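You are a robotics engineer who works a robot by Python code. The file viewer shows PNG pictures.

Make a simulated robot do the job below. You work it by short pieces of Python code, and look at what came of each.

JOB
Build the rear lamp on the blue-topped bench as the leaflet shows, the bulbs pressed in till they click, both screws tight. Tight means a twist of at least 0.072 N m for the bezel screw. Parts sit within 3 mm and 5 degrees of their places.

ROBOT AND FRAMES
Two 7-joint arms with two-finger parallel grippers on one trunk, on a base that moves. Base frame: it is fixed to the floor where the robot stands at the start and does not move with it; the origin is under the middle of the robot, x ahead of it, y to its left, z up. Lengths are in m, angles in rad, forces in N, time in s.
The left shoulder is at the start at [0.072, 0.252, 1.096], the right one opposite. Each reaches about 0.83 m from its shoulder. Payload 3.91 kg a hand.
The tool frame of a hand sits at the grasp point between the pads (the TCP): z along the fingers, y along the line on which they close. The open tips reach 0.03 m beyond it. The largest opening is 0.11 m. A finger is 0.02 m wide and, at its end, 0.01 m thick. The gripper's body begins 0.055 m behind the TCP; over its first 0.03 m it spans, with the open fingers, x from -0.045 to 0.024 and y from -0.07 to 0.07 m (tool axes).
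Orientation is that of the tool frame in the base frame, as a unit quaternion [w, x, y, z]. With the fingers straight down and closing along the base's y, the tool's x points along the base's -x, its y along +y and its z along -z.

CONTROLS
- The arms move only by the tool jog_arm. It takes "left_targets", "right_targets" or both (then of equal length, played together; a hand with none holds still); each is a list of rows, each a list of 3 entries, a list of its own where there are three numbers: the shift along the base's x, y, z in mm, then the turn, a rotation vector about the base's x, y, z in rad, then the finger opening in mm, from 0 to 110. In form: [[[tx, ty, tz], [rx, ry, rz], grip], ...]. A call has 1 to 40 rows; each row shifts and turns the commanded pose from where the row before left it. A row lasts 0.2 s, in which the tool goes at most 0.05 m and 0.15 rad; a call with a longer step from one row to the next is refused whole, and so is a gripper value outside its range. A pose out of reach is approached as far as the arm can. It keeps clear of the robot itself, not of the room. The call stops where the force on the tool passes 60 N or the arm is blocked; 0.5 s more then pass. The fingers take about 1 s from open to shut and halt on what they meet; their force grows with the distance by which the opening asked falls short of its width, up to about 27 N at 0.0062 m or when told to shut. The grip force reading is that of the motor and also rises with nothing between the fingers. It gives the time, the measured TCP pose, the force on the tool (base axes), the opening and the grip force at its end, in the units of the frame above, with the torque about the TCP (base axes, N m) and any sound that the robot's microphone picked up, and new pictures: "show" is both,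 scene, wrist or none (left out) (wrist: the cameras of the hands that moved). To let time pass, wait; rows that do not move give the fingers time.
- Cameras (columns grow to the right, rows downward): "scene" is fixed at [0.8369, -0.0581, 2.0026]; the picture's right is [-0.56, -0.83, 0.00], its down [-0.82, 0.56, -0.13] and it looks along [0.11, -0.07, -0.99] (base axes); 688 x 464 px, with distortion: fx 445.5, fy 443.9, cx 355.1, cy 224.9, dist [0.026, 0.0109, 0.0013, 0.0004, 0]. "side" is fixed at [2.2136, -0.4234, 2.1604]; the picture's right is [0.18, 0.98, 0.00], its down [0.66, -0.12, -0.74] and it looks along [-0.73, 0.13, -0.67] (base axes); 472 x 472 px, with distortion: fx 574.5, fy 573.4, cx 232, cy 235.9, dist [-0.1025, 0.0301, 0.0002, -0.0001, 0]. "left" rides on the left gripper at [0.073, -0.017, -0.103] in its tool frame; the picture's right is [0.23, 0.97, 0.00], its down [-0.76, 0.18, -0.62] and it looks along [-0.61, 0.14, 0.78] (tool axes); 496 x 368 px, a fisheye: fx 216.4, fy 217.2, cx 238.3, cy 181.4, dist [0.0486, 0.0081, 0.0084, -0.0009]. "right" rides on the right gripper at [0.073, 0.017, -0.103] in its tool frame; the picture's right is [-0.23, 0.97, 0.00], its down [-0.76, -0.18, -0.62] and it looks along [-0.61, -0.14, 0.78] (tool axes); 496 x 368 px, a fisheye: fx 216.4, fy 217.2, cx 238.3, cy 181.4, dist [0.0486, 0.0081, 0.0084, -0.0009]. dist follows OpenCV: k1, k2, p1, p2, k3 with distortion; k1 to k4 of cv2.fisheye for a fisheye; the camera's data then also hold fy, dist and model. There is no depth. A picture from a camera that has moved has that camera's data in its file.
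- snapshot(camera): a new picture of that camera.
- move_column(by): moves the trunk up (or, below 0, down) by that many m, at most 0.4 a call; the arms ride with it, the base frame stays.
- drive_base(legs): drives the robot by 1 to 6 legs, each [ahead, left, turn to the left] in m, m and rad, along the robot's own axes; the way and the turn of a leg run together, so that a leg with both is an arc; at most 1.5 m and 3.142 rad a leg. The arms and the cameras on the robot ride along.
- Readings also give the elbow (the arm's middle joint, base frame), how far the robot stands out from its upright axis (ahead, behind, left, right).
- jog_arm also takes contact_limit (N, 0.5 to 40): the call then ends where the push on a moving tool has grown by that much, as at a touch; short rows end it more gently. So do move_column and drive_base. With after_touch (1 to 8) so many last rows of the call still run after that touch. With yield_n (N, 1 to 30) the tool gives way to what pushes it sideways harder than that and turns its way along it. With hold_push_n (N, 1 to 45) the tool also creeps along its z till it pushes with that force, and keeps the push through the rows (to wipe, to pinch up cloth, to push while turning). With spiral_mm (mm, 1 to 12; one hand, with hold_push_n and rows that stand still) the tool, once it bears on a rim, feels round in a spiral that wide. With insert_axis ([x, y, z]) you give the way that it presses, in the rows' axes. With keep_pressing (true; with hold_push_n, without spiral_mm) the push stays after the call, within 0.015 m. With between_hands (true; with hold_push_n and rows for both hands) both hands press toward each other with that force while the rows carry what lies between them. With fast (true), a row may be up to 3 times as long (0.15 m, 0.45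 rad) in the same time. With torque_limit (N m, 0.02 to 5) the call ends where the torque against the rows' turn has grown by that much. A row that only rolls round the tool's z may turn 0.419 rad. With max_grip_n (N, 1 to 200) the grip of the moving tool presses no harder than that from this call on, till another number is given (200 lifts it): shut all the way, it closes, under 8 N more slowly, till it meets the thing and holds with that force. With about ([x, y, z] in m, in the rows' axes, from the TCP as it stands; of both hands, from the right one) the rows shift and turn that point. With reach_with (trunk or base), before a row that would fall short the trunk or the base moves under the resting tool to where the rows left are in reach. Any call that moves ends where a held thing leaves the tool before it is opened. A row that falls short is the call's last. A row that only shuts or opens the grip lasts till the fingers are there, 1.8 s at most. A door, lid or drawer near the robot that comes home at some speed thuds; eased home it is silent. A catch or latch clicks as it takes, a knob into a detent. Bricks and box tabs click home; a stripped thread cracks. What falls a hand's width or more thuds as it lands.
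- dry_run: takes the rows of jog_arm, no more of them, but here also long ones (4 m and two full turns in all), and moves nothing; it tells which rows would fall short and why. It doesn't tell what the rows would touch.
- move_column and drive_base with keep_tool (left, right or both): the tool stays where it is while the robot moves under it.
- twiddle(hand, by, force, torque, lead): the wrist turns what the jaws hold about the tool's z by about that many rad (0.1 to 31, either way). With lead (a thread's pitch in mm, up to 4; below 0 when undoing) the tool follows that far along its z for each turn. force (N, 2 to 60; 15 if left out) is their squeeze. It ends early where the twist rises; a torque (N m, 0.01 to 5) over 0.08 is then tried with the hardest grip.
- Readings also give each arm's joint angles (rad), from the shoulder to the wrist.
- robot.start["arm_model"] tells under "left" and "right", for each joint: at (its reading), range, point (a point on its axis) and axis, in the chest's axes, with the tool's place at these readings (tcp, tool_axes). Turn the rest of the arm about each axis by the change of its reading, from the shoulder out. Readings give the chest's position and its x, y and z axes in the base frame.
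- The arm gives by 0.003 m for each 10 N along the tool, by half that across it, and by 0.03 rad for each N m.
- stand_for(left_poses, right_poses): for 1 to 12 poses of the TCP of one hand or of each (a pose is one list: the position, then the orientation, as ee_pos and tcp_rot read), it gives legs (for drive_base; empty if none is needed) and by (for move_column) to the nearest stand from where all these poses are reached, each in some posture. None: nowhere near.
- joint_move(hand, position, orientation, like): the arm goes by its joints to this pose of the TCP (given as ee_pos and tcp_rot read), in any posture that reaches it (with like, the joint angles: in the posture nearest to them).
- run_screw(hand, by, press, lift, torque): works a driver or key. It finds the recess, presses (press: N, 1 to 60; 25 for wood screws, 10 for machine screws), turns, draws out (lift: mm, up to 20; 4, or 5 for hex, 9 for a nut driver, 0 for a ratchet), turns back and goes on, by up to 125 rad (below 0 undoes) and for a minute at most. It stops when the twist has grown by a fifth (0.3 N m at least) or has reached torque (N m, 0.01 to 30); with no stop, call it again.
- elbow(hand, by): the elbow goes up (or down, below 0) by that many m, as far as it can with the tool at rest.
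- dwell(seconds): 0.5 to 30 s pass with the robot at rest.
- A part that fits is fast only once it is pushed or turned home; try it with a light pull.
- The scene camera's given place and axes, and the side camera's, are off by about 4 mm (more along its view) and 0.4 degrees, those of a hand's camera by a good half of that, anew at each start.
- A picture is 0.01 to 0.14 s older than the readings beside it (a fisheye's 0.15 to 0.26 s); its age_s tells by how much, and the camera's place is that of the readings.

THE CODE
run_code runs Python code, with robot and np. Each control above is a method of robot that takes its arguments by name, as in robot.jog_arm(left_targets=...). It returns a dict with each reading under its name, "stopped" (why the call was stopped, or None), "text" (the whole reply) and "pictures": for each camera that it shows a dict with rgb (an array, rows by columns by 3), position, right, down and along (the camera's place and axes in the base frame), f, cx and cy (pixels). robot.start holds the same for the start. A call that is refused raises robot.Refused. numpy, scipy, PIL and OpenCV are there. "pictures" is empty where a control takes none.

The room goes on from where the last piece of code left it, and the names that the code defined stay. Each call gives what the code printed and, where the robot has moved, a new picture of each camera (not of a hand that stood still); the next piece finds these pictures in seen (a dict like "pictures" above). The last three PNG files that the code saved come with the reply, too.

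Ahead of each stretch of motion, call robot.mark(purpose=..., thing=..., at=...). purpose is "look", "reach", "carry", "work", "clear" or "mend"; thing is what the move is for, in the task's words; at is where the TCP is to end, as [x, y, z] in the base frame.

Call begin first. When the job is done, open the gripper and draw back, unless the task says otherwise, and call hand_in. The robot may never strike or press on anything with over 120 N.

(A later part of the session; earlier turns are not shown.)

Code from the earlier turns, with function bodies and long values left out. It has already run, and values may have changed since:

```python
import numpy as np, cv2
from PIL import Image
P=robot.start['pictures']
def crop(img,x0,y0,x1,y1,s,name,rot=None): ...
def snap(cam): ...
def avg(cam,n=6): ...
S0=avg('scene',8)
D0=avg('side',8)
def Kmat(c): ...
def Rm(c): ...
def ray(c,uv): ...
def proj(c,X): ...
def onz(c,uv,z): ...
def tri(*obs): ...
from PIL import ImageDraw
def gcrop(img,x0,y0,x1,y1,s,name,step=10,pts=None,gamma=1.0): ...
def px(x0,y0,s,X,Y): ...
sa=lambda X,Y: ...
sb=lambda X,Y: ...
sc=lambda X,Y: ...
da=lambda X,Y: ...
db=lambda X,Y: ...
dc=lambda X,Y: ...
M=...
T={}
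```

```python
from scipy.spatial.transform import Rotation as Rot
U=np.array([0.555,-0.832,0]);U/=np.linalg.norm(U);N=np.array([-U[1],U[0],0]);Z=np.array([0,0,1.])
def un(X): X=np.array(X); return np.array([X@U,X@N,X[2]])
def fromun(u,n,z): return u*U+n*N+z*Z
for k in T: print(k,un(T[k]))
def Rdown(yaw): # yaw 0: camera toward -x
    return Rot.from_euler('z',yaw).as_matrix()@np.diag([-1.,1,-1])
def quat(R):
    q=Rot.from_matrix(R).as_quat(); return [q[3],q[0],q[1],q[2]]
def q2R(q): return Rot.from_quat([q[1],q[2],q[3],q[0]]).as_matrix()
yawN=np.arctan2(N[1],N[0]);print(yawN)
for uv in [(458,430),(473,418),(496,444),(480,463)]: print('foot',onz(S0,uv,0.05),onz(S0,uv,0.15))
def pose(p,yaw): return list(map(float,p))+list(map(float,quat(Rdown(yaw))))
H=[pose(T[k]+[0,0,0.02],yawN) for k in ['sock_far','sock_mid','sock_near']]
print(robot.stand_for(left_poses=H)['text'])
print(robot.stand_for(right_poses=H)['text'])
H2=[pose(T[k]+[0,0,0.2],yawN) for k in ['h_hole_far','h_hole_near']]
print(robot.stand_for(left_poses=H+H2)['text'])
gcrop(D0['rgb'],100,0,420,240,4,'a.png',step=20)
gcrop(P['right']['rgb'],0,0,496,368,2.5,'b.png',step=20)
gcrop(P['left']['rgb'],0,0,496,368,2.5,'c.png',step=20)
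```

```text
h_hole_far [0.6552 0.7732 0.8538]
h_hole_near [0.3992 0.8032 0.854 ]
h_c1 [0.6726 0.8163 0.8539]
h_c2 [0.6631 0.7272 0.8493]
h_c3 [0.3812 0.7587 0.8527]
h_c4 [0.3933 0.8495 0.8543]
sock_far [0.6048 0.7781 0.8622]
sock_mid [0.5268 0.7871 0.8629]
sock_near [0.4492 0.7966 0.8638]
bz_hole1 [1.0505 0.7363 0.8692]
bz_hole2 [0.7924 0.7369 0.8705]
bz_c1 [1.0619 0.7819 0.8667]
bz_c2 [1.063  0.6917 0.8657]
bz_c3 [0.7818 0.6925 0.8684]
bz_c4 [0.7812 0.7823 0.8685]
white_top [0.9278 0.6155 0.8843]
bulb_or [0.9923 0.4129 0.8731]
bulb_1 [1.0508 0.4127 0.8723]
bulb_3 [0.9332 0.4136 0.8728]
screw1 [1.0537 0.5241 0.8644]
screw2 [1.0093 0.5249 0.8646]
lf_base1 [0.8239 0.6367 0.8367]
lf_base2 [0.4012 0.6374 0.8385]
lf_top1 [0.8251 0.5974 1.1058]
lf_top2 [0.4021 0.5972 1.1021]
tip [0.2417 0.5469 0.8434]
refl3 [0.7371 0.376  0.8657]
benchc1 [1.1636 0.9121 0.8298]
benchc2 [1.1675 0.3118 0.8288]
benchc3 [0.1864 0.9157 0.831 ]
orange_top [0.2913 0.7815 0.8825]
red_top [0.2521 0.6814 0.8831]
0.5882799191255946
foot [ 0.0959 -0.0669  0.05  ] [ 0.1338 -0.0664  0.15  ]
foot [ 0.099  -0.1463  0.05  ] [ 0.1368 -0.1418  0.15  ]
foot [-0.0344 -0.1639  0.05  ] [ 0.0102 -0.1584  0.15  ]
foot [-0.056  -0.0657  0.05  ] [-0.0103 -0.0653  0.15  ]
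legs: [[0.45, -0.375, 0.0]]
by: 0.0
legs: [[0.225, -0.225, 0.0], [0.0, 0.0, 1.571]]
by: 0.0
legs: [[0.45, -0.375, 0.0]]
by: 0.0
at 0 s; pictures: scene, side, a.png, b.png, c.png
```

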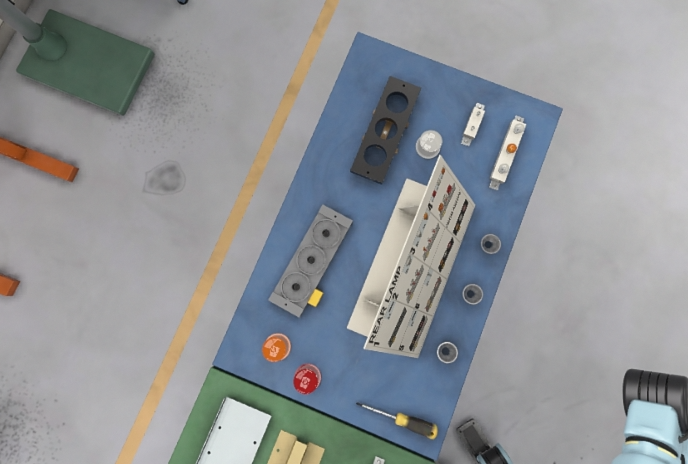

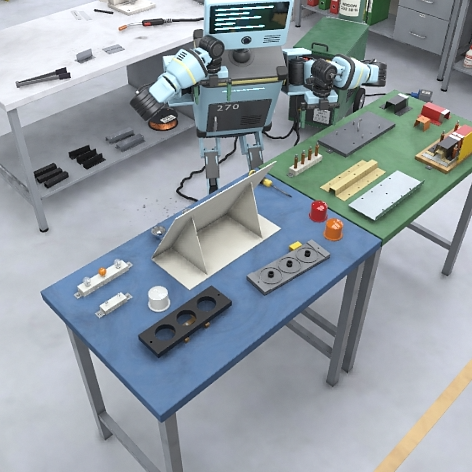

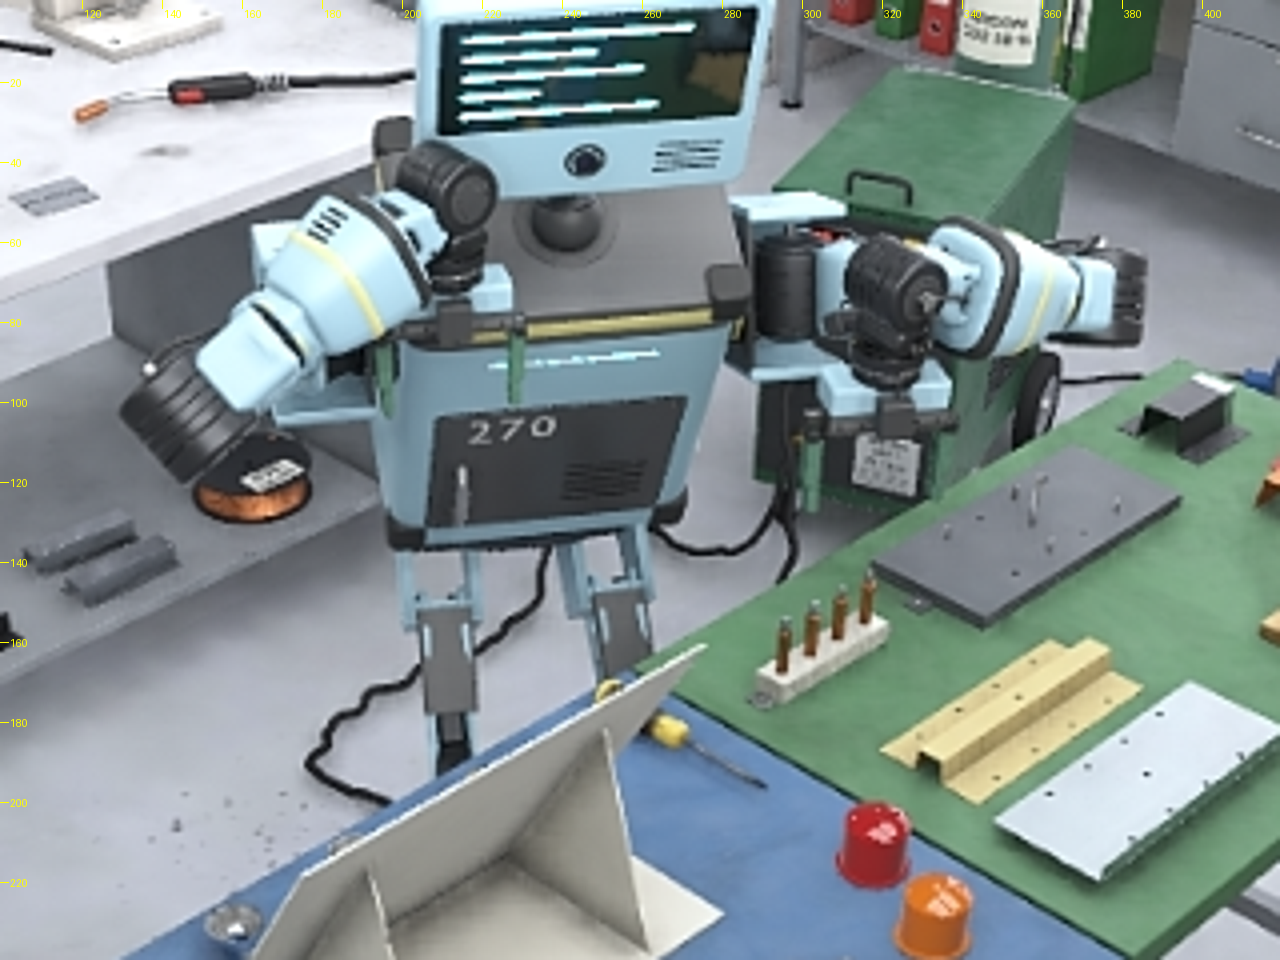

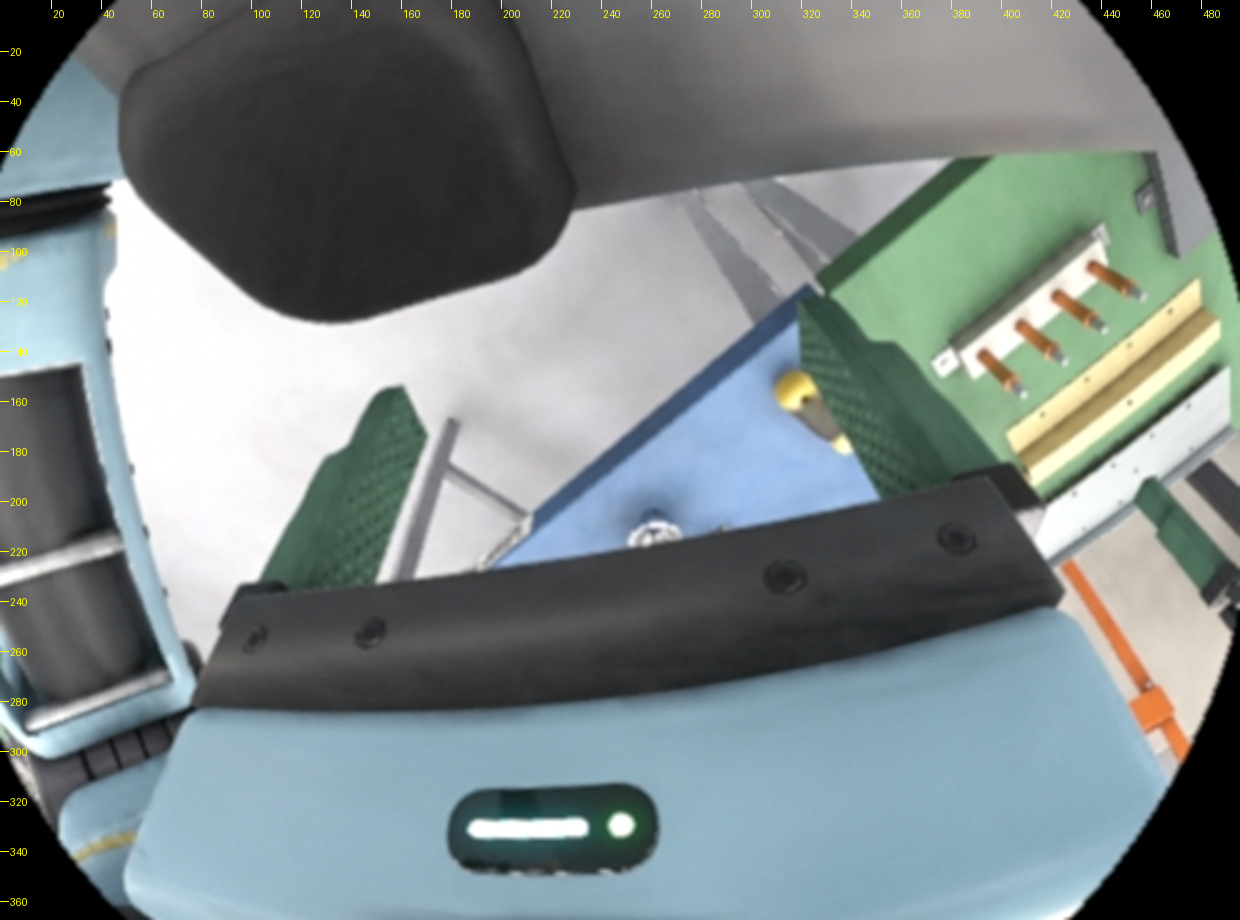

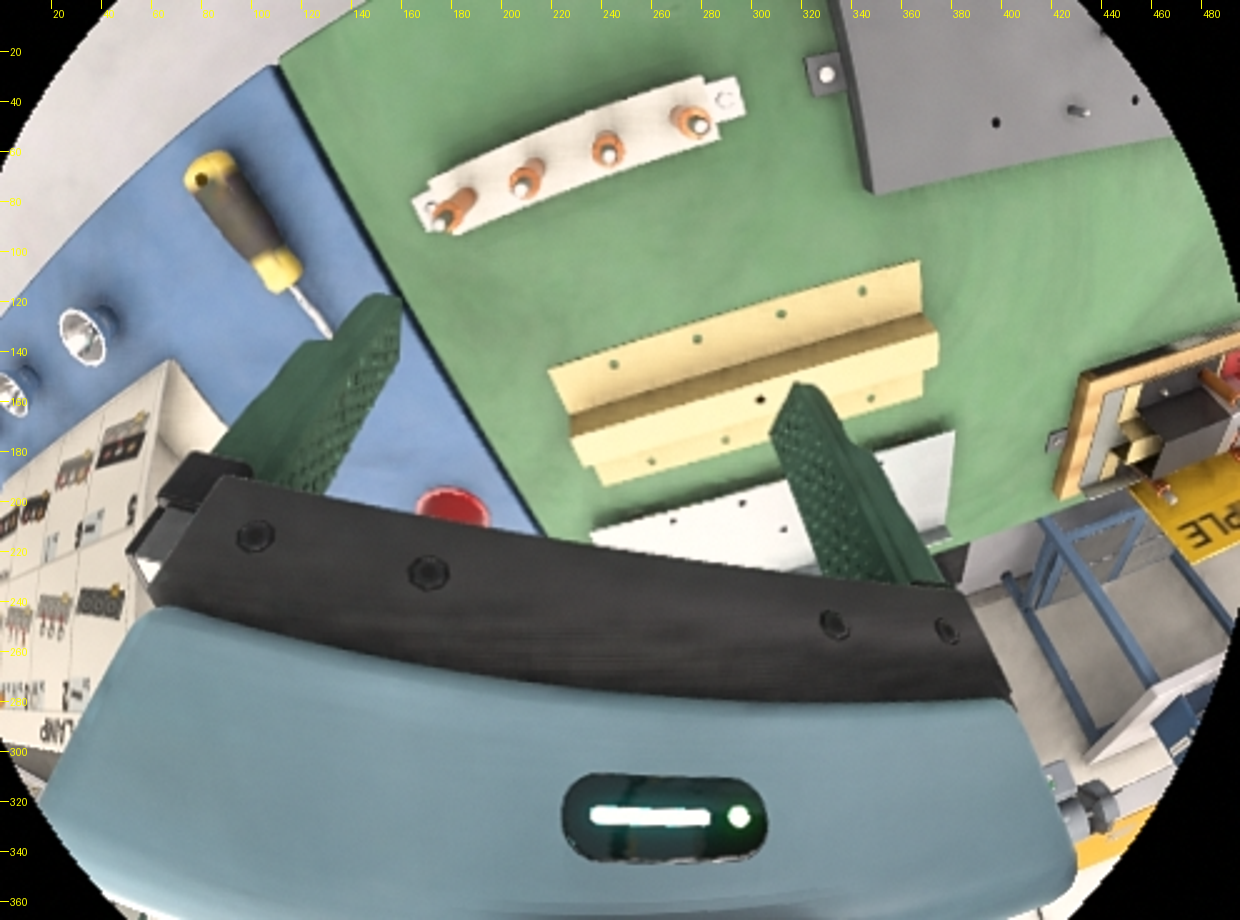

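```python
from scipy.optimize import least_squares
def sym(uvR,uvL):
    f=lambda p: np.r_[proj(D0,[p[0],-p[1],p[2]])-uvR,proj(D0,[p[0],p[1],p[2]])-uvL]
    r=least_squares(f,[0,0.15,0.8]); return r.x,r.fun
g=lambda X,Y:np.array(px(100,0,4,X,Y))
print('torso bottom front',sym(g(388,548),g(688,518)))
print('panel top',sym(g(435,415),g(687,396)))
print('panel bottom',sym(g(425,530),g(648,512)))
print('knee',sym(g(447,608),g(615,595)))
AM=robot.start['arm_model']
def chestT(r): return np.array(r['chest position']),np.array(r['chest axes']).T
def fk(hand,q,cp,cR):
    m=AM[hand];R=np.eye(3);t=np.zeros(3);pts=[];axs=[]
    for i in range(7):
        p=R@np.array(m['point'][i])+t;a=R@np.array(m['axis'][i]);a/=np.linalg.norm(a)
        pts.append(cp+cR@p);axs.append(cR@a)
        Ri=Rot.from_rotvec(a*(q[i]-m['at'][i])).as_matrix()
        R=Ri@R;t=Ri@(t-p)+p
    return cp+cR@(R@np.array(m['tcp'])+t),cR@R@np.array(m['tool_axes']).T,np.array(pts),np.array(axs)
cp0,cR0=chestT(robot.start)
for h in ['left','right']:
    p,R,pts,axs=fk(h,robot.start[h+'_joint angles'],cp0,cR0);print(h,p,R,pts,sep='\n')
    print(proj(D0,pts))
r=robot.dry_run(left_targets=[[[0,-200,-100],[0,0,0.5],80]]);print(r)
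```

```text
torso bottom front (array([-0.0576,  0.178 ,  0.7366]), array([-0.0152, -0.155 ,  0.0147,  0.158 ]))
panel top (array([0.0709, 0.1358, 0.9721]), array([ 0.0336,  0.3728, -0.0321, -0.3788]))
panel bottom (array([-0.0713,  0.1323,  0.7445]), array([ 0.0381,  0.3934, -0.0372, -0.3989]))
knee (array([-0.1091,  0.1038,  0.6078]), array([ 0.0476,  0.4702, -0.047 , -0.4751]))
left
[0.434  0.2315 1.0809]
[[-1.      0.0006 -0.0003]
 [ 0.0007  1.     -0.0027]
 [ 0.0003 -0.0027 -0.9999]]
[[0.0718 0.1817 1.0958]
 [0.0718 0.2517 1.0958]
 [0.1326 0.3285 1.1151]
 [0.2944 0.4889 1.172 ]
 [0.3559 0.416  1.2105]
 [0.4341 0.232  1.271 ]
 [0.434  0.2318 1.2159]]
[[283.3175  70.694 ]
 [299.6089  69.4651]
 [322.0662  70.2658]
 [375.6128  72.2403]
 [364.8774  71.3331]
 [325.5856  68.8419]
 [323.9734  83.1385]]
right
[ 0.2661 -0.1373  1.125 ]
[[-1.     -0.0002  0.0008]
 [-0.0002  1.     -0.    ]
 [-0.0008  0.     -1.    ]]
[[ 0.0718 -0.1823  1.0958]
 [ 0.0718 -0.2523  1.0958]
 [ 0.1589 -0.2988  1.1106]
 [ 0.3691 -0.3876  1.1664]
 [ 0.3524 -0.3054  1.2259]
 [ 0.266  -0.1374  1.3149]
 [ 0.2659 -0.1374  1.2599]]
[[196.1811  77.7117]
 [179.0089  79.1833]
 [169.3297  86.7152]
 [148.9572 101.8316]
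 [170.4775  82.369 ]
 [213.4039  44.8353]
 [213.6996  59.1649]]
{'stopped': None, 'text': 'every row is in reach', 'every row is in reach': '', 'pictures': {}}
at 0 s; pictures: scene, side
```

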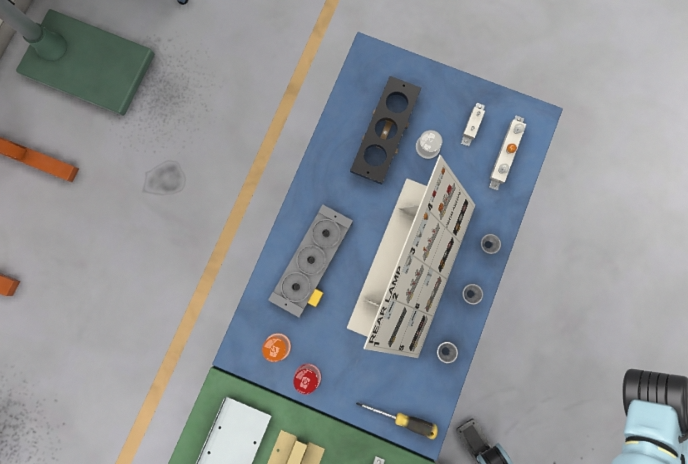

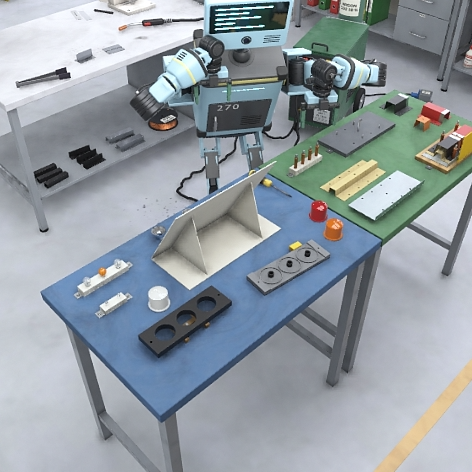

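```python
def rv2R(v):
    t=np.linalg.norm(v)
    if t<1e-12: return np.eye(3)
    k=v/t;K=np.array([[0,-k[2],k[1]],[k[2],0,-k[0]],[-k[1],k[0],0]]);return np.eye(3)+np.sin(t)*K+(1-np.cos(t))*K@K
AMn={h:dict(at=np.array(m['at']),pt=np.array(m['point']),ax=np.array(m['axis'])/np.linalg.norm(m['axis'],axis=1)[:,None],tcp=np.array(m['tcp']),ta=np.array(m['tool_axes']).T,rg=np.array(m['range'])) for h,m in AM.items()}
def fk(hand,q,cp,cR):
    m=AMn[hand];R=np.eye(3);t=np.zeros(3);pts=np.zeros((7,3));axs=np.zeros((7,3))
    for i in range(7):
        p=R@m['pt'][i]+t;a=R@m['ax'][i];pts[i]=p;axs[i]=a
        Ri=rv2R(a*(q[i]-m['at'][i]));R=Ri@R;t=Ri@(t-p)+p
    return cp+cR@(R@m['tcp']+t),cR@R@m['ta'],pts@cR.T+cp,axs@cR.T
def swivel(hand,pts):
    s,e,w=pts[1],pts[3],pts[5];d=(w-s)/np.linalg.norm(w-s)
    up=Z-d*d[2];up/=np.linalg.norm(up);out=np.cross(up,d)*(1 if hand=='left' else -1)
    return np.arctan2((e-s)@up,(e-s)@out)
def ik(hand,p,R,cp,cR,sw,q0=None):
    m=AMn[hand];q0=m['at'] if q0 is None else np.array(q0)
    def f(q):
        a,b,pts,_=fk(hand,q,cp,cR)
        return np.r_[a-p,0.2*Rot.from_matrix(b@R.T).as_rotvec(),0.02*(swivel(hand,pts)-sw)]
    r=least_squares(f,np.clip(q0,m['rg'][:,0]+.03,m['rg'][:,1]-.03),bounds=(m['rg'][:,0]+.02,m['rg'][:,1]-.02),xtol=1e-5,ftol=1e-6,max_nfev=40)
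    return r.x,np.linalg.norm(r.fun[:6])
def leafdist(X):
    X=np.atleast_2d(X);u=X@U;n=X@N;z=X[:,2]
    du=np.maximum(0,np.maximum(0.402-u,u-0.825))
    poly=[(0.465,0.835),(0.597,1.105),(0.637,0.835)]
    d=np.full(len(X),9.)
    for a,b in zip(poly[:-1],poly[1:]):
        a=np.array(a);b=np.array(b);Pn=np.c_[n,z];t=np.clip((Pn-a)@(b-a)/((b-a)@(b-a)),0,1)
        d=np.minimum(d,np.linalg.norm(Pn-a-t[:,None]*(b-a),axis=1))
    return np.hypot(du,d)
def clear(pts):
    s,e,w=pts[1],pts[3],pts[5];t=np.linspace(0,1,15)[:,None]
    return min((leafdist(s+t*(e-s))-0.06).min(),(leafdist(e+t*(w-e))-0.06).min(),leafdist(e)[0]-0.07)
def stand(u,n,head,dz=0,pitch=0.525,cx=0.0558):
    Rz=Rot.from_euler('z',head).as_matrix()
    return fromun(u,n,0)+Rz@np.array([cx,0,1.1058+dz]),Rz@Rot.from_euler('y',pitch).as_matrix()
print([np.degrees(swivel(h,fk(h,AMn[h]['at'],cp0,cR0)[2])) for h in AMn])
socks=[fromun(0.449,0.797,0.89),fromun(0.527,0.787,0.89),fromun(0.605,0.778,0.89)]
for dz in [0,0.1]:
  for (u,n) in [(0.53,0.22)]:
    cp,cR=stand(u,n,yawN,dz)
    for h in ['left','right']:
        for s in socks:
            out=[]
            for sw in [0,0.4,0.8]:
                q,e=ik(h,s,Rdown(yawN),cp,cR,sw);pts=fk(h,q,cp,cR)[2]
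                out.append('sw%.2f e%.3f c%.3f'%(swivel(h,pts),e,clear(pts)))
            print(dz,h,un(s)[:1],out,q.round(2))
```

```text
[np.float64(-5.1220252901174), np.float64(-16.491544633441695)]
0 left [0.449] ['sw-0.00 e0.000 c0.072', 'sw0.40 e0.000 c0.071', 'sw0.80 e0.000 c0.063'] [ 2.53  0.15 -2.34  1.38  2.21 -1.05  0.88]
0 left [0.527] ['sw-0.00 e0.000 c0.034', 'sw0.40 e0.000 c0.034', 'sw0.80 e0.000 c0.034'] [ 2.49 -0.02 -2.28  1.26  2.24 -1.09  0.97]
0 left [0.605] ['sw-0.00 e0.000 c-0.010', 'sw0.40 e0.000 c-0.007', 'sw0.80 e0.000 c0.010'] [ 2.43 -0.22 -2.24  1.04  2.28 -1.17  1.  ]
0 right [0.449] ['sw0.00 e0.000 c-0.055', 'sw0.40 e0.000 c-0.040', 'sw0.80 e0.000 c-0.009'] [ 2.38 -0.27 -2.25  0.89 -0.83  1.22 -2.22]
0 right [0.527] ['sw-0.00 e0.000 c-0.056', 'sw0.40 e0.000 c-0.019', 'sw0.80 e0.000 c0.027'] [ 2.48 -0.04 -2.27  1.24 -0.9   1.1  -2.17]
0 right [0.605] ['sw-0.00 e0.000 c-0.025', 'sw0.40 e0.000 c-0.005', 'sw0.80 e0.000 c0.035'] [ 2.55  0.15 -2.33  1.46 -0.95  1.03 -2.19]
0.1 left [0.449] ['sw-0.00 e0.000 c0.071', 'sw0.40 e0.000 c0.075', 'sw0.80 e0.000 c0.076'] [ 2.34  0.1  -2.39  1.31  2.11 -0.92  0.91]
0.1 left [0.527] ['sw-0.00 e0.000 c0.033', 'sw0.40 e0.000 c0.043', 'sw0.80 e0.000 c0.055'] [ 2.3  -0.07 -2.36  1.18  2.16 -0.96  0.98]
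0.1 left [0.605] ['sw-0.00 e0.000 c-0.011', 'sw0.40 e0.000 c0.015', 'sw0.80 e0.000 c0.035'] [ 2.24 -0.27 -2.34  0.96  2.23 -1.04  0.99]
0.1 right [0.449] ['sw-0.00 e0.000 c-0.038', 'sw0.40 e0.000 c-0.003', 'sw0.80 e0.000 c0.025'] [ 2.18 -0.32 -2.36  0.78 -0.87  1.1  -2.24]
0.1 right [0.527] ['sw-0.00 e0.000 c-0.031', 'sw0.40 e0.000 c0.022', 'sw0.80 e0.000 c0.054'] [ 2.3  -0.09 -2.35  1.16 -0.98  0.97 -2.16]
0.1 right [0.605] ['sw-0.00 e0.000 c-0.022', 'sw0.40 e0.000 c0.033', 'sw0.80 e0.000 c0.060'] [ 2.36  0.11 -2.39  1.4  -1.07  0.89 -2.15]
at 0 s; pictures: none, as the robot has not moved
```

```python
r0=robot.start
def dry(hand,p,R,cur=None,g=110):
    cur=cur or r0
    d=(np.array(p)-np.array(cur[hand+'_ee_pos']))*1000
    rv=Rot.from_matrix(R@q2R(cur[hand+'_tcp_rot']).T).as_rotvec()
    return robot.dry_run(**{hand+'_targets':[[d.tolist(),rv.tolist(),g]]})['text']
Rf=Rot.from_euler('y',-np.pi/2).as_matrix()@Rdown(0)
for th,rad in [(0,0.62),(0,0.66),(45,0.66),(45,0.70),(60,0.70),(60,0.74),(80,0.70),(80,0.76),(80,0.79)]:
    t=np.radians(th);d=np.array([np.cos(t),0,np.sin(t)])
    R=Rot.from_euler('y',-np.pi/2-t).as_matrix()@Rdown(0)
    W=np.array([0.072,0.252,1.096])+rad*d
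    print(th,rad,dry('left',W+0.19*R[:,2],R))
```

```text
0 0.62 every row is in reach
0 0.66 left hand would fall short: row 1 (row 1: the arm is stretched; short by 0.017 m and 0.052 rad; no clear posture reaches the last pose from here; it does with the base 0.1 m ahead and 0.0 to the left; with reach_with the robot looks for a place from which the rows are in reach)
45 0.66 left hand would fall short: row 1 (row 1: the arm is stretched; short by 0.021 m and 0.07 rad; the last pose is in reach with the trunk moved by 0.05 m; with reach_with the robot looks for a place from which the rows are in reach)
45 0.7 left hand would fall short: row 1 (row 1: the arm is stretched; short by 0.07 m and 0.227 rad; no clear posture reaches the last pose from here; it does with the base 0.1 m ahead and 0.0 to the left and the trunk moved by 0.15; with reach_with the robot looks for a place from which the rows are in reach)
60 0.7 left hand would fall short: row 1 (row 1: joint 1 at its end (1 is at the shoulder); short by 0.081 m and 0.262 rad; the last pose is in reach with the trunk moved by 0.1 m; with reach_with the robot looks for a place from which the rows are in reach)
60 0.74 left hand would fall short: row 1 (row 1: joint 1 at its end (1 is at the shoulder); short by 0.135 m and 0.436 rad; no clear posture reaches the last pose from here; it does with the base 0.1 m ahead and 0.0 to the left and the trunk moved by 0.15; with reach_with the robot looks for a place from which the rows are in reach)
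80 0.7 left hand would fall short: row 1 (row 1: joint 1 at its end (1 is at the shoulder); short by 0.206 m and 0.663 rad; the last pose is in reach with the trunk moved by 0.15 m; with reach_with the robot looks for a place from which the rows are in reach)
80 0.76 left hand would fall short: row 1 (row 1: joint 1, 6 at its end (1 is at the shoulder); short by 0.583 m and 1.78 rad; the last pose is in reach with the trunk moved by 0.15 m; with reach_with the robot looks for a place from which the rows are in reach)
80 0.79 left hand would fall short: row 1 (row 1: joint 1, 6 at its end (1 is at the shoulder); short by 0.639 m and 1.885 rad; no clear posture reaches the last pose from here; with reach_with the robot looks for a place from which the rows are in reach)
at 0 s; pictures: scene, side
```

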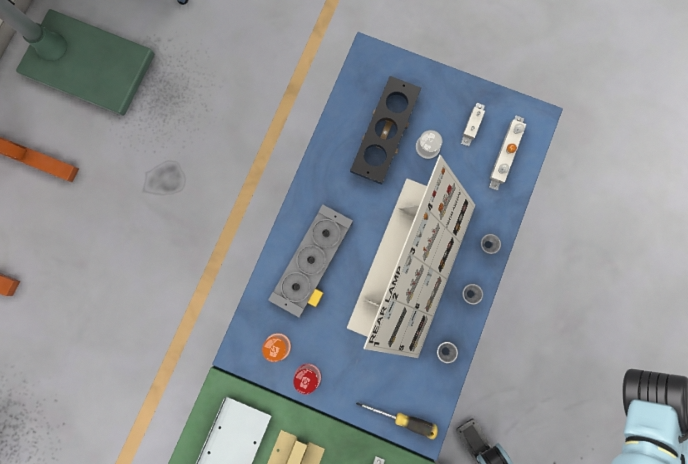

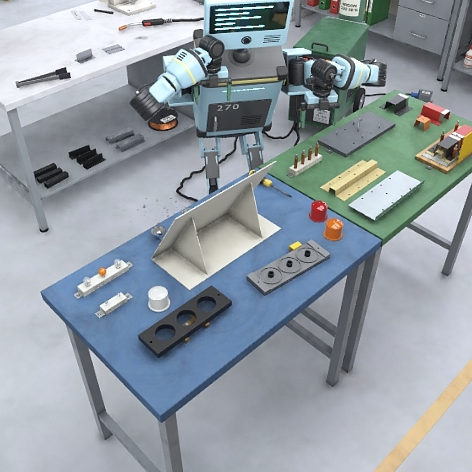

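```python
Dm=dict(D0);mir=np.array([1,-1,1.])
def rayline(c,uv): return c['position'],ray(c,uv)
o1,d1=rayline(D0,g(727,275));o1=o1*mir;d1=d1*mir
o2,d2=rayline(P['right'],(135,65))
def meet(L):
    A=np.zeros((3,3));b=np.zeros(3)
    for o,d in L: M_=np.eye(3)-np.outer(d,d);A+=M_;b+=M_@o
    X=np.linalg.solve(A,b);return X,[np.linalg.norm(np.cross(X-o,d)) for o,d in L]
X,e=meet([(o1,d1),(o2,d2)]);print('cap',X,e,cR0.T@(X-cp0))
for xc in [0.10,0.12,0.14]:
    for nm,uv in [('botR',g(388,548)),('botL',g(688,518)),('topL',g(745,300)),('headL',g(745,178))]:
        d=ray(D0,uv);nrm=cR0[:,0];t=(xc-(D0['position']-cp0)@nrm)/(d@nrm);Y=D0['position']+t*d
        print(xc,nm,Y,cR0.T@(Y-cp0))
```

```text
cap [ 0.1924 -0.1435  1.169 ] [np.float64(0.00520135632062078), np.float64(0.005201356320620624)] [ 0.0877 -0.1432  0.1238]
0.1 botR [-0.0365 -0.1802  0.7491] [ 0.1    -0.1799 -0.3543]
0.1 botL [-0.0349  0.172   0.7517] [ 0.1     0.1723 -0.3512]
0.1 topL [0.1877 0.1599 1.1363] [0.1    0.1602 0.0931]
0.1 headL [0.2868 0.1241 1.3075] [0.1    0.1244 0.291 ]
0.12 botR [-0.0002 -0.1841  0.7718] [ 0.12   -0.1838 -0.3164]
0.12 botL [0.0013 0.1624 0.7744] [ 0.12    0.1627 -0.3134]
0.12 topL [0.2204 0.1505 1.1528] [0.12   0.1508 0.1237]
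0.12 headL [0.3179 0.1153 1.3213] [0.12   0.1156 0.3184]
0.14 botR [ 0.0361 -0.188   0.7946] [ 0.14   -0.1877 -0.2785]
0.14 botL [0.0376 0.1528 0.7972] [ 0.14    0.1531 -0.2756]
0.14 topL [0.253  0.1411 1.1693] [0.14   0.1414 0.1544]
0.14 headL [0.349  0.1065 1.335 ] [0.14   0.1068 0.3459]
at 0 s; pictures: none, as the robot has not moved
```

```python
print('white table leg',un(onz(D0,(43,231),0)),'corner',un(onz(D0,(8,105),0.85)),un(onz(D0,(192,45),0.85)))
print('welder',un(onz(D0,(320,130),0.1)))
print('refl',[un(onz(S0,sc(*p),0.866)) for p in [(805,119),(714,371),(587,662)]])
print('refl dia',[np.linalg.norm(onz(S0,sc(*a),0.866)-onz(S0,sc(*b),0.866)) for a,b in [((754,119),(856,119)),((533,662),(641,662))]])
print('leaf bottom',un(onz(S0,sc(442,689),0.838)),un(tri((S0,(475.3,205)),(D0,da(551,172)))[0]))
for (u,n,hd) in [(0.53,0.255,0),(0.48,0.255,0),(0.58,0.255,0),(0.45,0.21,0.3),(0.60,0.21,-0.3)]:
    cp,cR=stand(u,n,yawN+hd,0)
    for h in ['left','right']:
        for s in socks:
            out=[]
            for sw in [0,0.5,0.8,1.0]:
                q,e=ik(h,s,Rdown(yawN),cp,cR,sw);pts=fk(h,q,cp,cR)[2]
                out.append('sw%.2f e%.3f c%.3f'%(swivel(h,pts),e,clear(pts)))
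            print(u,n,hd,h,un(s)[:1],out,q.round(2))
```

```text
white table leg [ 0.6596 -0.912   0.    ] corner [ 0.6818 -0.8442  0.85  ] [-0.3773 -0.7402  0.85  ]
welder [-1.1995 -0.4091  0.1   ]
refl [array([0.7335, 0.3805, 0.866 ]), array([0.5962, 0.3799, 0.866 ]), array([0.4387, 0.3897, 0.866 ])]
refl dia [np.float64(0.05176185676508729), np.float64(0.05323403573842463)]
leaf bottom [0.3968 0.4461 0.838 ] [0.8228 0.4418 0.8364]
0.53 0.255 0 left [0.449] ['sw-0.00 e0.000 c0.088', 'sw0.50 e0.000 c0.086', 'sw0.80 e0.000 c0.080', 'sw1.00 e0.000 c0.076'] [ 2.67  0.08 -2.5   1.55  2.37 -0.89  0.88]
0.53 0.255 0 left [0.527] ['sw-0.00 e0.000 c0.059', 'sw0.50 e0.000 c0.058', 'sw0.80 e0.000 c0.057', 'sw1.00 e0.000 c0.058'] [ 2.63 -0.08 -2.42  1.43  2.41 -0.93  0.97]
0.53 0.255 0 left [0.605] ['sw0.00 e0.000 c0.026', 'sw0.50 e0.000 c0.029', 'sw0.80 e0.000 c0.038', 'sw1.00 e0.000 c0.042'] [ 2.57 -0.25 -2.36  1.24  2.45 -1.01  1.02]
0.53 0.255 0 right [0.449] ['sw0.00 e0.000 c-0.058', 'sw0.50 e0.000 c-0.018', 'sw0.80 e0.000 c0.011', 'sw1.00 e0.000 c0.028'] [ 2.53 -0.29 -2.38  1.11 -0.66  1.07 -2.18]
0.53 0.255 0 right [0.527] ['sw-0.00 e0.000 c-0.060', 'sw0.50 e0.000 c-0.004', 'sw0.80 e0.000 c0.032', 'sw1.00 e0.000 c0.052'] [ 2.63 -0.09 -2.41  1.42 -0.73  0.94 -2.17]
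0.53 0.255 0 right [0.605] ['sw-0.00 e0.000 c-0.021', 'sw0.50 e0.000 c0.010', 'sw0.80 e0.000 c0.048', 'sw1.00 e0.000 c0.060'] [ 2.7   0.08 -2.49  1.63 -0.8   0.86 -2.2 ]
0.48 0.255 0 left [0.449] ['sw-0.00 e0.000 c0.093', 'sw0.50 e0.000 c0.091', 'sw0.80 e0.000 c0.084', 'sw1.00 e0.000 c0.078'] [ 2.64 -0.02 -2.45  1.45  2.4  -0.93  0.92]
0.48 0.255 0 left [0.527] ['sw0.00 e0.000 c0.059', 'sw0.50 e0.000 c0.057', 'sw0.80 e0.000 c0.053', 'sw1.00 e0.000 c0.051'] [ 2.59 -0.19 -2.38  1.29  2.44 -0.99  0.99]
0.48 0.255 0 left [0.605] ['sw0.00 e0.000 c0.015', 'sw0.50 e0.000 c0.015', 'sw0.80 e0.000 c0.020', 'sw0.99 e0.000 c0.024'] [ 2.51 -0.38 -2.34  1.03  2.48 -1.11  1.02]
0.48 0.255 0 right [0.449] ['sw-0.00 e0.000 c-0.059', 'sw0.50 e0.000 c-0.011', 'sw0.80 e0.000 c0.023', 'sw1.00 e0.000 c0.041'] [ 2.58 -0.16 -2.4   1.29 -0.7   0.99 -2.18]
0.48 0.255 0 right [0.527] ['sw-0.00 e0.000 c-0.055', 'sw0.50 e0.000 c0.002', 'sw0.80 e0.000 c0.041', 'sw1.00 e0.000 c0.061'] [ 2.66  0.02 -2.46  1.53 -0.77  0.89 -2.2 ]
0.48 0.255 0 right [0.605] ['sw-0.00 e0.000 c-0.031', 'sw0.50 e0.000 c0.016', 'sw0.80 e0.000 c0.052', 'sw1.00 e0.000 c0.059'] [ 2.73  0.19 -2.55  1.7  -0.83  0.83 -2.26]
0.58 0.255 0 left [0.449] ['sw-0.00 e0.000 c0.080', 'sw0.50 e0.000 c0.079', 'sw0.80 e0.000 c0.075', 'sw0.99 e0.000 c0.072'] [ 2.7   0.19 -2.55  1.62  2.33 -0.87  0.83]
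0.58 0.255 0 left [0.527] ['sw-0.00 e0.000 c0.053', 'sw0.50 e0.000 c0.054', 'sw0.80 e0.000 c0.057', 'sw1.00 e0.000 c0.062'] [ 2.67  0.03 -2.46  1.55  2.37 -0.89  0.94]
0.58 0.255 0 left [0.605] ['sw0.00 e0.000 c0.021', 'sw0.50 e0.000 c0.025', 'sw0.80 e0.000 c0.041', 'sw1.00 e0.000 c0.053'] [ 2.62 -0.13 -2.39  1.4   2.41 -0.95  1.01]
0.58 0.255 0 right [0.449] ['sw-0.00 e0.000 c-0.057', 'sw0.50 e0.000 c-0.031', 'sw0.80 e0.000 c-0.007', 'sw0.86 e0.001 c-0.002'] [ 2.41 -0.38 -2.27  0.88 -0.77  1.2  -2.14]
0.58 0.255 0 right [0.527] ['sw0.00 e0.000 c-0.059', 'sw0.50 e0.000 c-0.011', 'sw0.80 e0.000 c0.022', 'sw1.00 e0.000 c0.041'] [ 2.58 -0.21 -2.38  1.27 -0.7   1.   -2.15]
0.58 0.255 0 right [0.605] ['sw-0.00 e0.000 c-0.008', 'sw0.50 e0.000 c0.010', 'sw0.80 e0.000 c0.041', 'sw1.00 e0.000 c0.058'] [ 2.66 -0.02 -2.43  1.53 -0.76  0.9  -2.16]
0.45 0.21 0.3 left [0.449] ['sw-0.01 e0.017 c0.024', 'sw0.20 e0.018 c0.025', 'sw0.30 e0.019 c0.025', 'sw0.36 e0.020 c0.026'] [ 2.2  -0.38 -1.88  0.71  1.89 -1.35  0.76]
0.45 0.21 0.3 left [0.527] ['sw-0.03 e0.051 c-0.004', 'sw0.05 e0.051 c-0.004', 'sw0.09 e0.051 c-0.003', 'sw0.12 e0.051 c-0.003'] [ 2.12 -0.38 -1.68  0.86  1.65 -1.32  0.94]
0.45 0.21 0.3 left [0.605] ['sw-0.04 e0.092 c-0.027', 'sw-0.01 e0.092 c-0.026', 'sw0.01 e0.092 c-0.026', 'sw0.03 e0.092 c-0.026'] [ 2.07 -0.38 -1.62  0.99  1.55 -1.22  1.08]
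0.45 0.21 0.3 right [0.449] ['sw-0.00 e0.000 c-0.059', 'sw0.50 e0.000 c-0.003', 'sw0.80 e0.000 c0.033', 'sw0.93 e0.000 c0.045'] [ 2.67  0.29 -2.55  1.57 -0.85  0.92 -2.09]
0.45 0.21 0.3 right [0.527] ['sw-0.00 e0.000 c-0.056', 'sw0.50 e0.000 c0.009', 'sw0.79 e0.000 c0.046', 'sw0.79 e0.000 c0.046'] [ 2.72  0.53 -2.55  1.75 -1.05  0.94 -2.06]
0.45 0.21 0.3 right [0.605] ['sw-0.00 e0.000 c-0.042', 'sw0.50 e0.000 c0.021', 'sw0.63 e0.000 c0.040', 'sw0.63 e0.000 c0.040'] [ 2.76  0.8  -2.55  1.87 -1.22  1.04 -2.09]
0.6 0.21 -0.3 left [0.449] ['sw-0.00 e0.000 c0.079', 'sw0.50 e0.000 c0.078', 'sw0.66 e0.000 c0.078', 'sw0.66 e0.000 c0.078'] [ 2.74  0.75 -2.55  1.79  1.97 -1.03  0.99]
0.6 0.21 -0.3 left [0.527] ['sw-0.00 e0.000 c0.053', 'sw0.50 e0.000 c0.057', 'sw0.80 e0.000 c0.064', 'sw0.80 e0.000 c0.064'] [ 2.72  0.52 -2.55  1.75  2.1  -0.94  1.08]
0.6 0.21 -0.3 left [0.605] ['sw-0.00 e0.000 c0.009', 'sw0.50 e0.000 c0.020', 'sw0.80 e0.000 c0.041', 'sw0.94 e0.000 c0.052'] [ 2.7   0.28 -2.55  1.65  2.27 -0.89  1.11]
0.6 0.21 -0.3 right [0.449] ['sw-0.04 e0.098 c-0.058', 'sw-0.01 e0.098 c-0.059', 'sw0.01 e0.098 c-0.059', 'sw0.03 e0.098 c-0.059'] [ 2.07 -0.38 -1.62  0.95 -1.6   1.2  -2.1 ]
0.6 0.21 -0.3 right [0.527] ['sw-0.03 e0.049 c-0.054', 'sw0.05 e0.049 c-0.055', 'sw0.10 e0.049 c-0.057', 'sw0.12 e0.049 c-0.058'] [ 2.12 -0.38 -1.69  0.85 -1.49  1.32 -2.21]
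0.6 0.21 -0.3 right [0.605] ['sw-0.01 e0.005 c-0.058', 'sw0.31 e0.007 c-0.055', 'sw0.43 e0.008 c-0.052', 'sw0.49 e0.010 c-0.048'] [ 2.26 -0.38 -1.98  0.77 -1.12  1.33 -2.36]
at 0 s; pictures: none, as the robot has not moved
```

```python
cur=robot.start
def upd(r):
    global cur
    cur=r;return r
def basepose(): return np.array(cur['robot x, y, heading'])
def leg_to(u,n,head):
    x,y,h=basepose();d=(fromun(u,n,0)[:2]-[x,y]);c,s=np.cos(h),np.sin(h)
    d=np.array([c*d[0]+s*d[1],-s*d[0]+c*d[1]]);th=head-h
    if abs(th)>1e-4:
        V=np.array([[np.sin(th),-(1-np.cos(th))],[1-np.cos(th),np.sin(th)]])/th;d=np.linalg.solve(V,d)
    return [float(d[0]),float(d[1]),float(th)]
def status(r=None,hands=('left','right')):
    r=r or cur
    b=r['robot x, y, heading'];print('t',r['time'],'stopped',r['stopped'],'base',un([b[0],b[1],0])[:2],'hd %.3f'%(b[2]-yawN),'chest z',r['chest position'][2])
    cp,cR=chestT(r)
    for h in hands:
        pts=fk(h,r[h+'_joint angles'],cp,cR)[2];R=q2R(r[h+'_tcp_rot'])
        print(h,'tcp',un(r[h+'_ee_pos']),'rv',un(Rot.from_matrix(R@Rdown(yawN).T).as_rotvec()).round(3),'F',r[h+'_wrist_force'],'w',r[h+'_gripper_width'],'g',r[h+'_grip_force'],'sw %.2f clr %.3f'%(swivel(h,pts),clear(pts)),'q',np.round(r[h+'_joint angles'],2))
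    for l in r['text'].split('\n'):
        if not any(l.startswith(k) for k in ['left_','right_','time','trunk travel','robot x','stands out','chest ']): print('  >',l)
cp,cR=stand(0.53,0.04,yawN)
for h,p in [('left',(0.437,0.385,0.89)),('right',(0.735,0.378,0.89)),('left',(0.596,0.378,0.89))]:
    for z in [0.89,1.17]:
        q,e=ik(h,fromun(p[0],p[1],z),Rdown(yawN),cp,cR,0.0);pts=fk(h,q,cp,cR)[2];print(h,z,q.round(2),round(e,4),round(clear(pts),3),un(pts[3]))
leg=leg_to(0.53,0.04,yawN);print(leg)
robot.mark(purpose='reach',thing='reflectors',at=fromun(0.437,0.385,0.89).tolist())
upd(robot.drive_base(legs=[leg]));status();print(cur['text'])
```

```text
left 0.89 [ 2.07  0.55 -1.6   2.31  1.52 -1.55  1.76] 0.0 0.117 [0.1296 0.4123 1.0866]
left 1.17 [ 2.55  0.47 -1.2   1.94  2.19 -1.91  1.66] 0.0 0.246 [0.1523 0.3867 1.2407]
right 0.89 [ 2.05  0.97 -1.59  2.47 -1.63  1.56 -1.64] 0.0 0.126 [1.0393 0.3261 1.0861]
right 1.17 [ 2.73  0.85 -1.39  2.08 -0.85  1.9  -1.75] 0.0 0.264 [1.0116 0.3061 1.2431]
left 0.89 [ 2.07  0.04 -1.6   1.93  1.54 -1.55  1.89] 0.0 0.085 [0.2951 0.4467 1.0872]
left 1.17 [ 2.5  -0.03 -1.14  1.59  2.01 -1.94  1.79] 0.0 0.172 [0.3152 0.4137 1.2369]
[0.19661387661646537, -0.5012039017698579, 0.5882799191255946]
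t 5.2 stopped None base [0.5324 0.0372] hd -0.009 chest z 1.105
left tcp [0.3068 0.4767 1.0813] rv [-0.003 -0.003 -0.011] F [-0.2, 0.3, 0.8] w 0.1101 g 0.0 sw -0.09 clr 0.165 q [ 2.4   0.88 -1.39  1.98  1.93 -1.86  1.17]
right tcp [0.6745 0.3042 1.1243] rv [-0.001 -0.002 -0.012] F [-0.8, -0.8, -0.4] w 0.1102 g 0.1 sw -0.29 clr 0.153 q [ 2.26  0.48 -0.85  2.31 -0.86  2.01 -1.1 ]
time: 5.2
left_ee_pos: [0.5668, 0.0093, 1.0813]
left_tcp_rot: [-0.001, -0.285, 0.959, -0.002]
left_wrist_force: [-0.2, 0.3, 0.8]
left_torque: [0.0, -0.01, -0.02]
left_gripper_width: 0.1101
left_grip_force: 0.0
left_joint angles: [2.403, 0.878, -1.393, 1.976, 1.929, -1.862, 1.169]
left_elbow: [0.3096, 0.1475, 1.1706]
right_ee_pos: [0.6274, -0.3923, 1.1243]
right_tcp_rot: [0.0, -0.284, 0.959, -0.001]
right_wrist_force: [-0.8, -0.8, -0.4]
right_torque: [0.01, 0.0, 0.03]
right_gripper_width: 0.1102
right_grip_force: 0.1
right_joint angles: [2.264, 0.485, -0.848, 2.309, -0.864, 2.011, -1.096]
right_elbow: [0.8507, -0.5454, 1.1728]
trunk travel left (down, up): [-0.36, 0.154]
robot x, y, heading: [0.3264, -0.4223, 0.579]
stands out: [0.483, 0.304, 0.558, 0.463]
chest position: [0.3757, -0.3922, 1.105]
chest axes: [[0.7254, 0.4719, -0.5011], [-0.5452, 0.8383, 0.0002], [0.4202, 0.273, 0.8654]]
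at 5 s; pictures: scene, right, left, side
```

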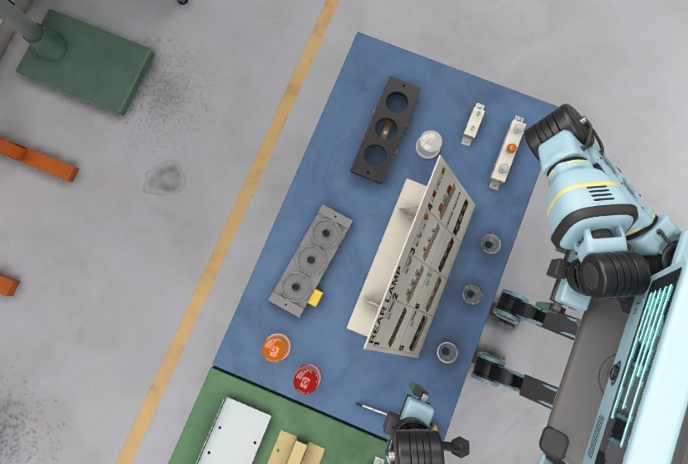

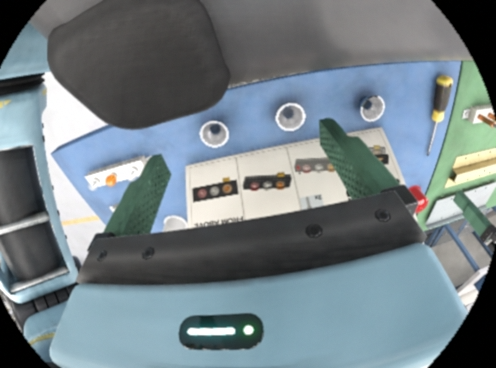

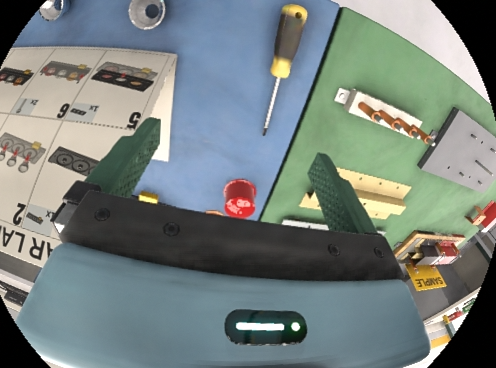

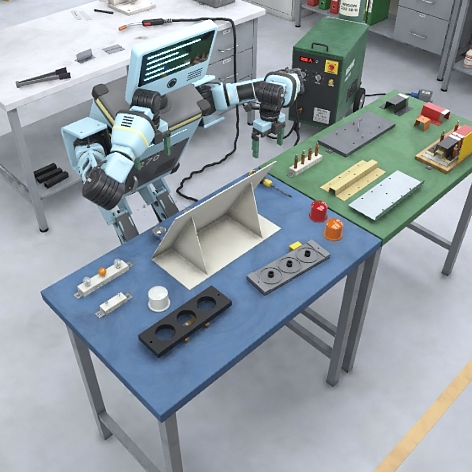

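```python
VIEWS={}
def grab(hand,name,n=4):
    p=avg(hand,n);p['hand']=hand;p['tcp']=np.array(cur[hand+'_ee_pos']);p['R']=q2R(cur[hand+'_tcp_rot']);p['w']=cur[hand+'_gripper_width'];VIEWS[name]=p;return p
def warp(c,o,ex,ey,W,H):
    jj,ii=np.meshgrid(np.arange(W),np.arange(H))
    X=o+jj.reshape(-1,1)*ex+ii.reshape(-1,1)*ey
    uv=proj(c,X).astype(np.float32).reshape(H,W,2)
    return cv2.remap(c['rgb'],uv[...,0],uv[...,1],cv2.INTER_CUBIC)
L1=grab('left','L1');R1=grab('right','R1')
print(L1['position'],L1['tcp'],L1['R'].T@(L1['position']-L1['tcp']));print(R1['R'].T@(R1['position']-R1['tcp']))
def leaf(c,name):
    top=fromun(0.39,0.597,1.105);bot=fromun(0.39,0.444,0.837);s=0.00035
    Image.fromarray(warp(c,top,U*s,(bot-top)/np.linalg.norm(bot-top)*s,1300,900)).save(name)
leaf(L1,'a.png');leaf(R1,'b.png');leaf(S0,'c.png')
```

```text
[ 0.5149 -0.0451  1.1838] [0.5668 0.0093 1.0813] [ 0.0735 -0.0176 -0.1022]
[ 0.0725  0.0167 -0.1031]
at 5 s; pictures: a.png, b.png, c.png
```

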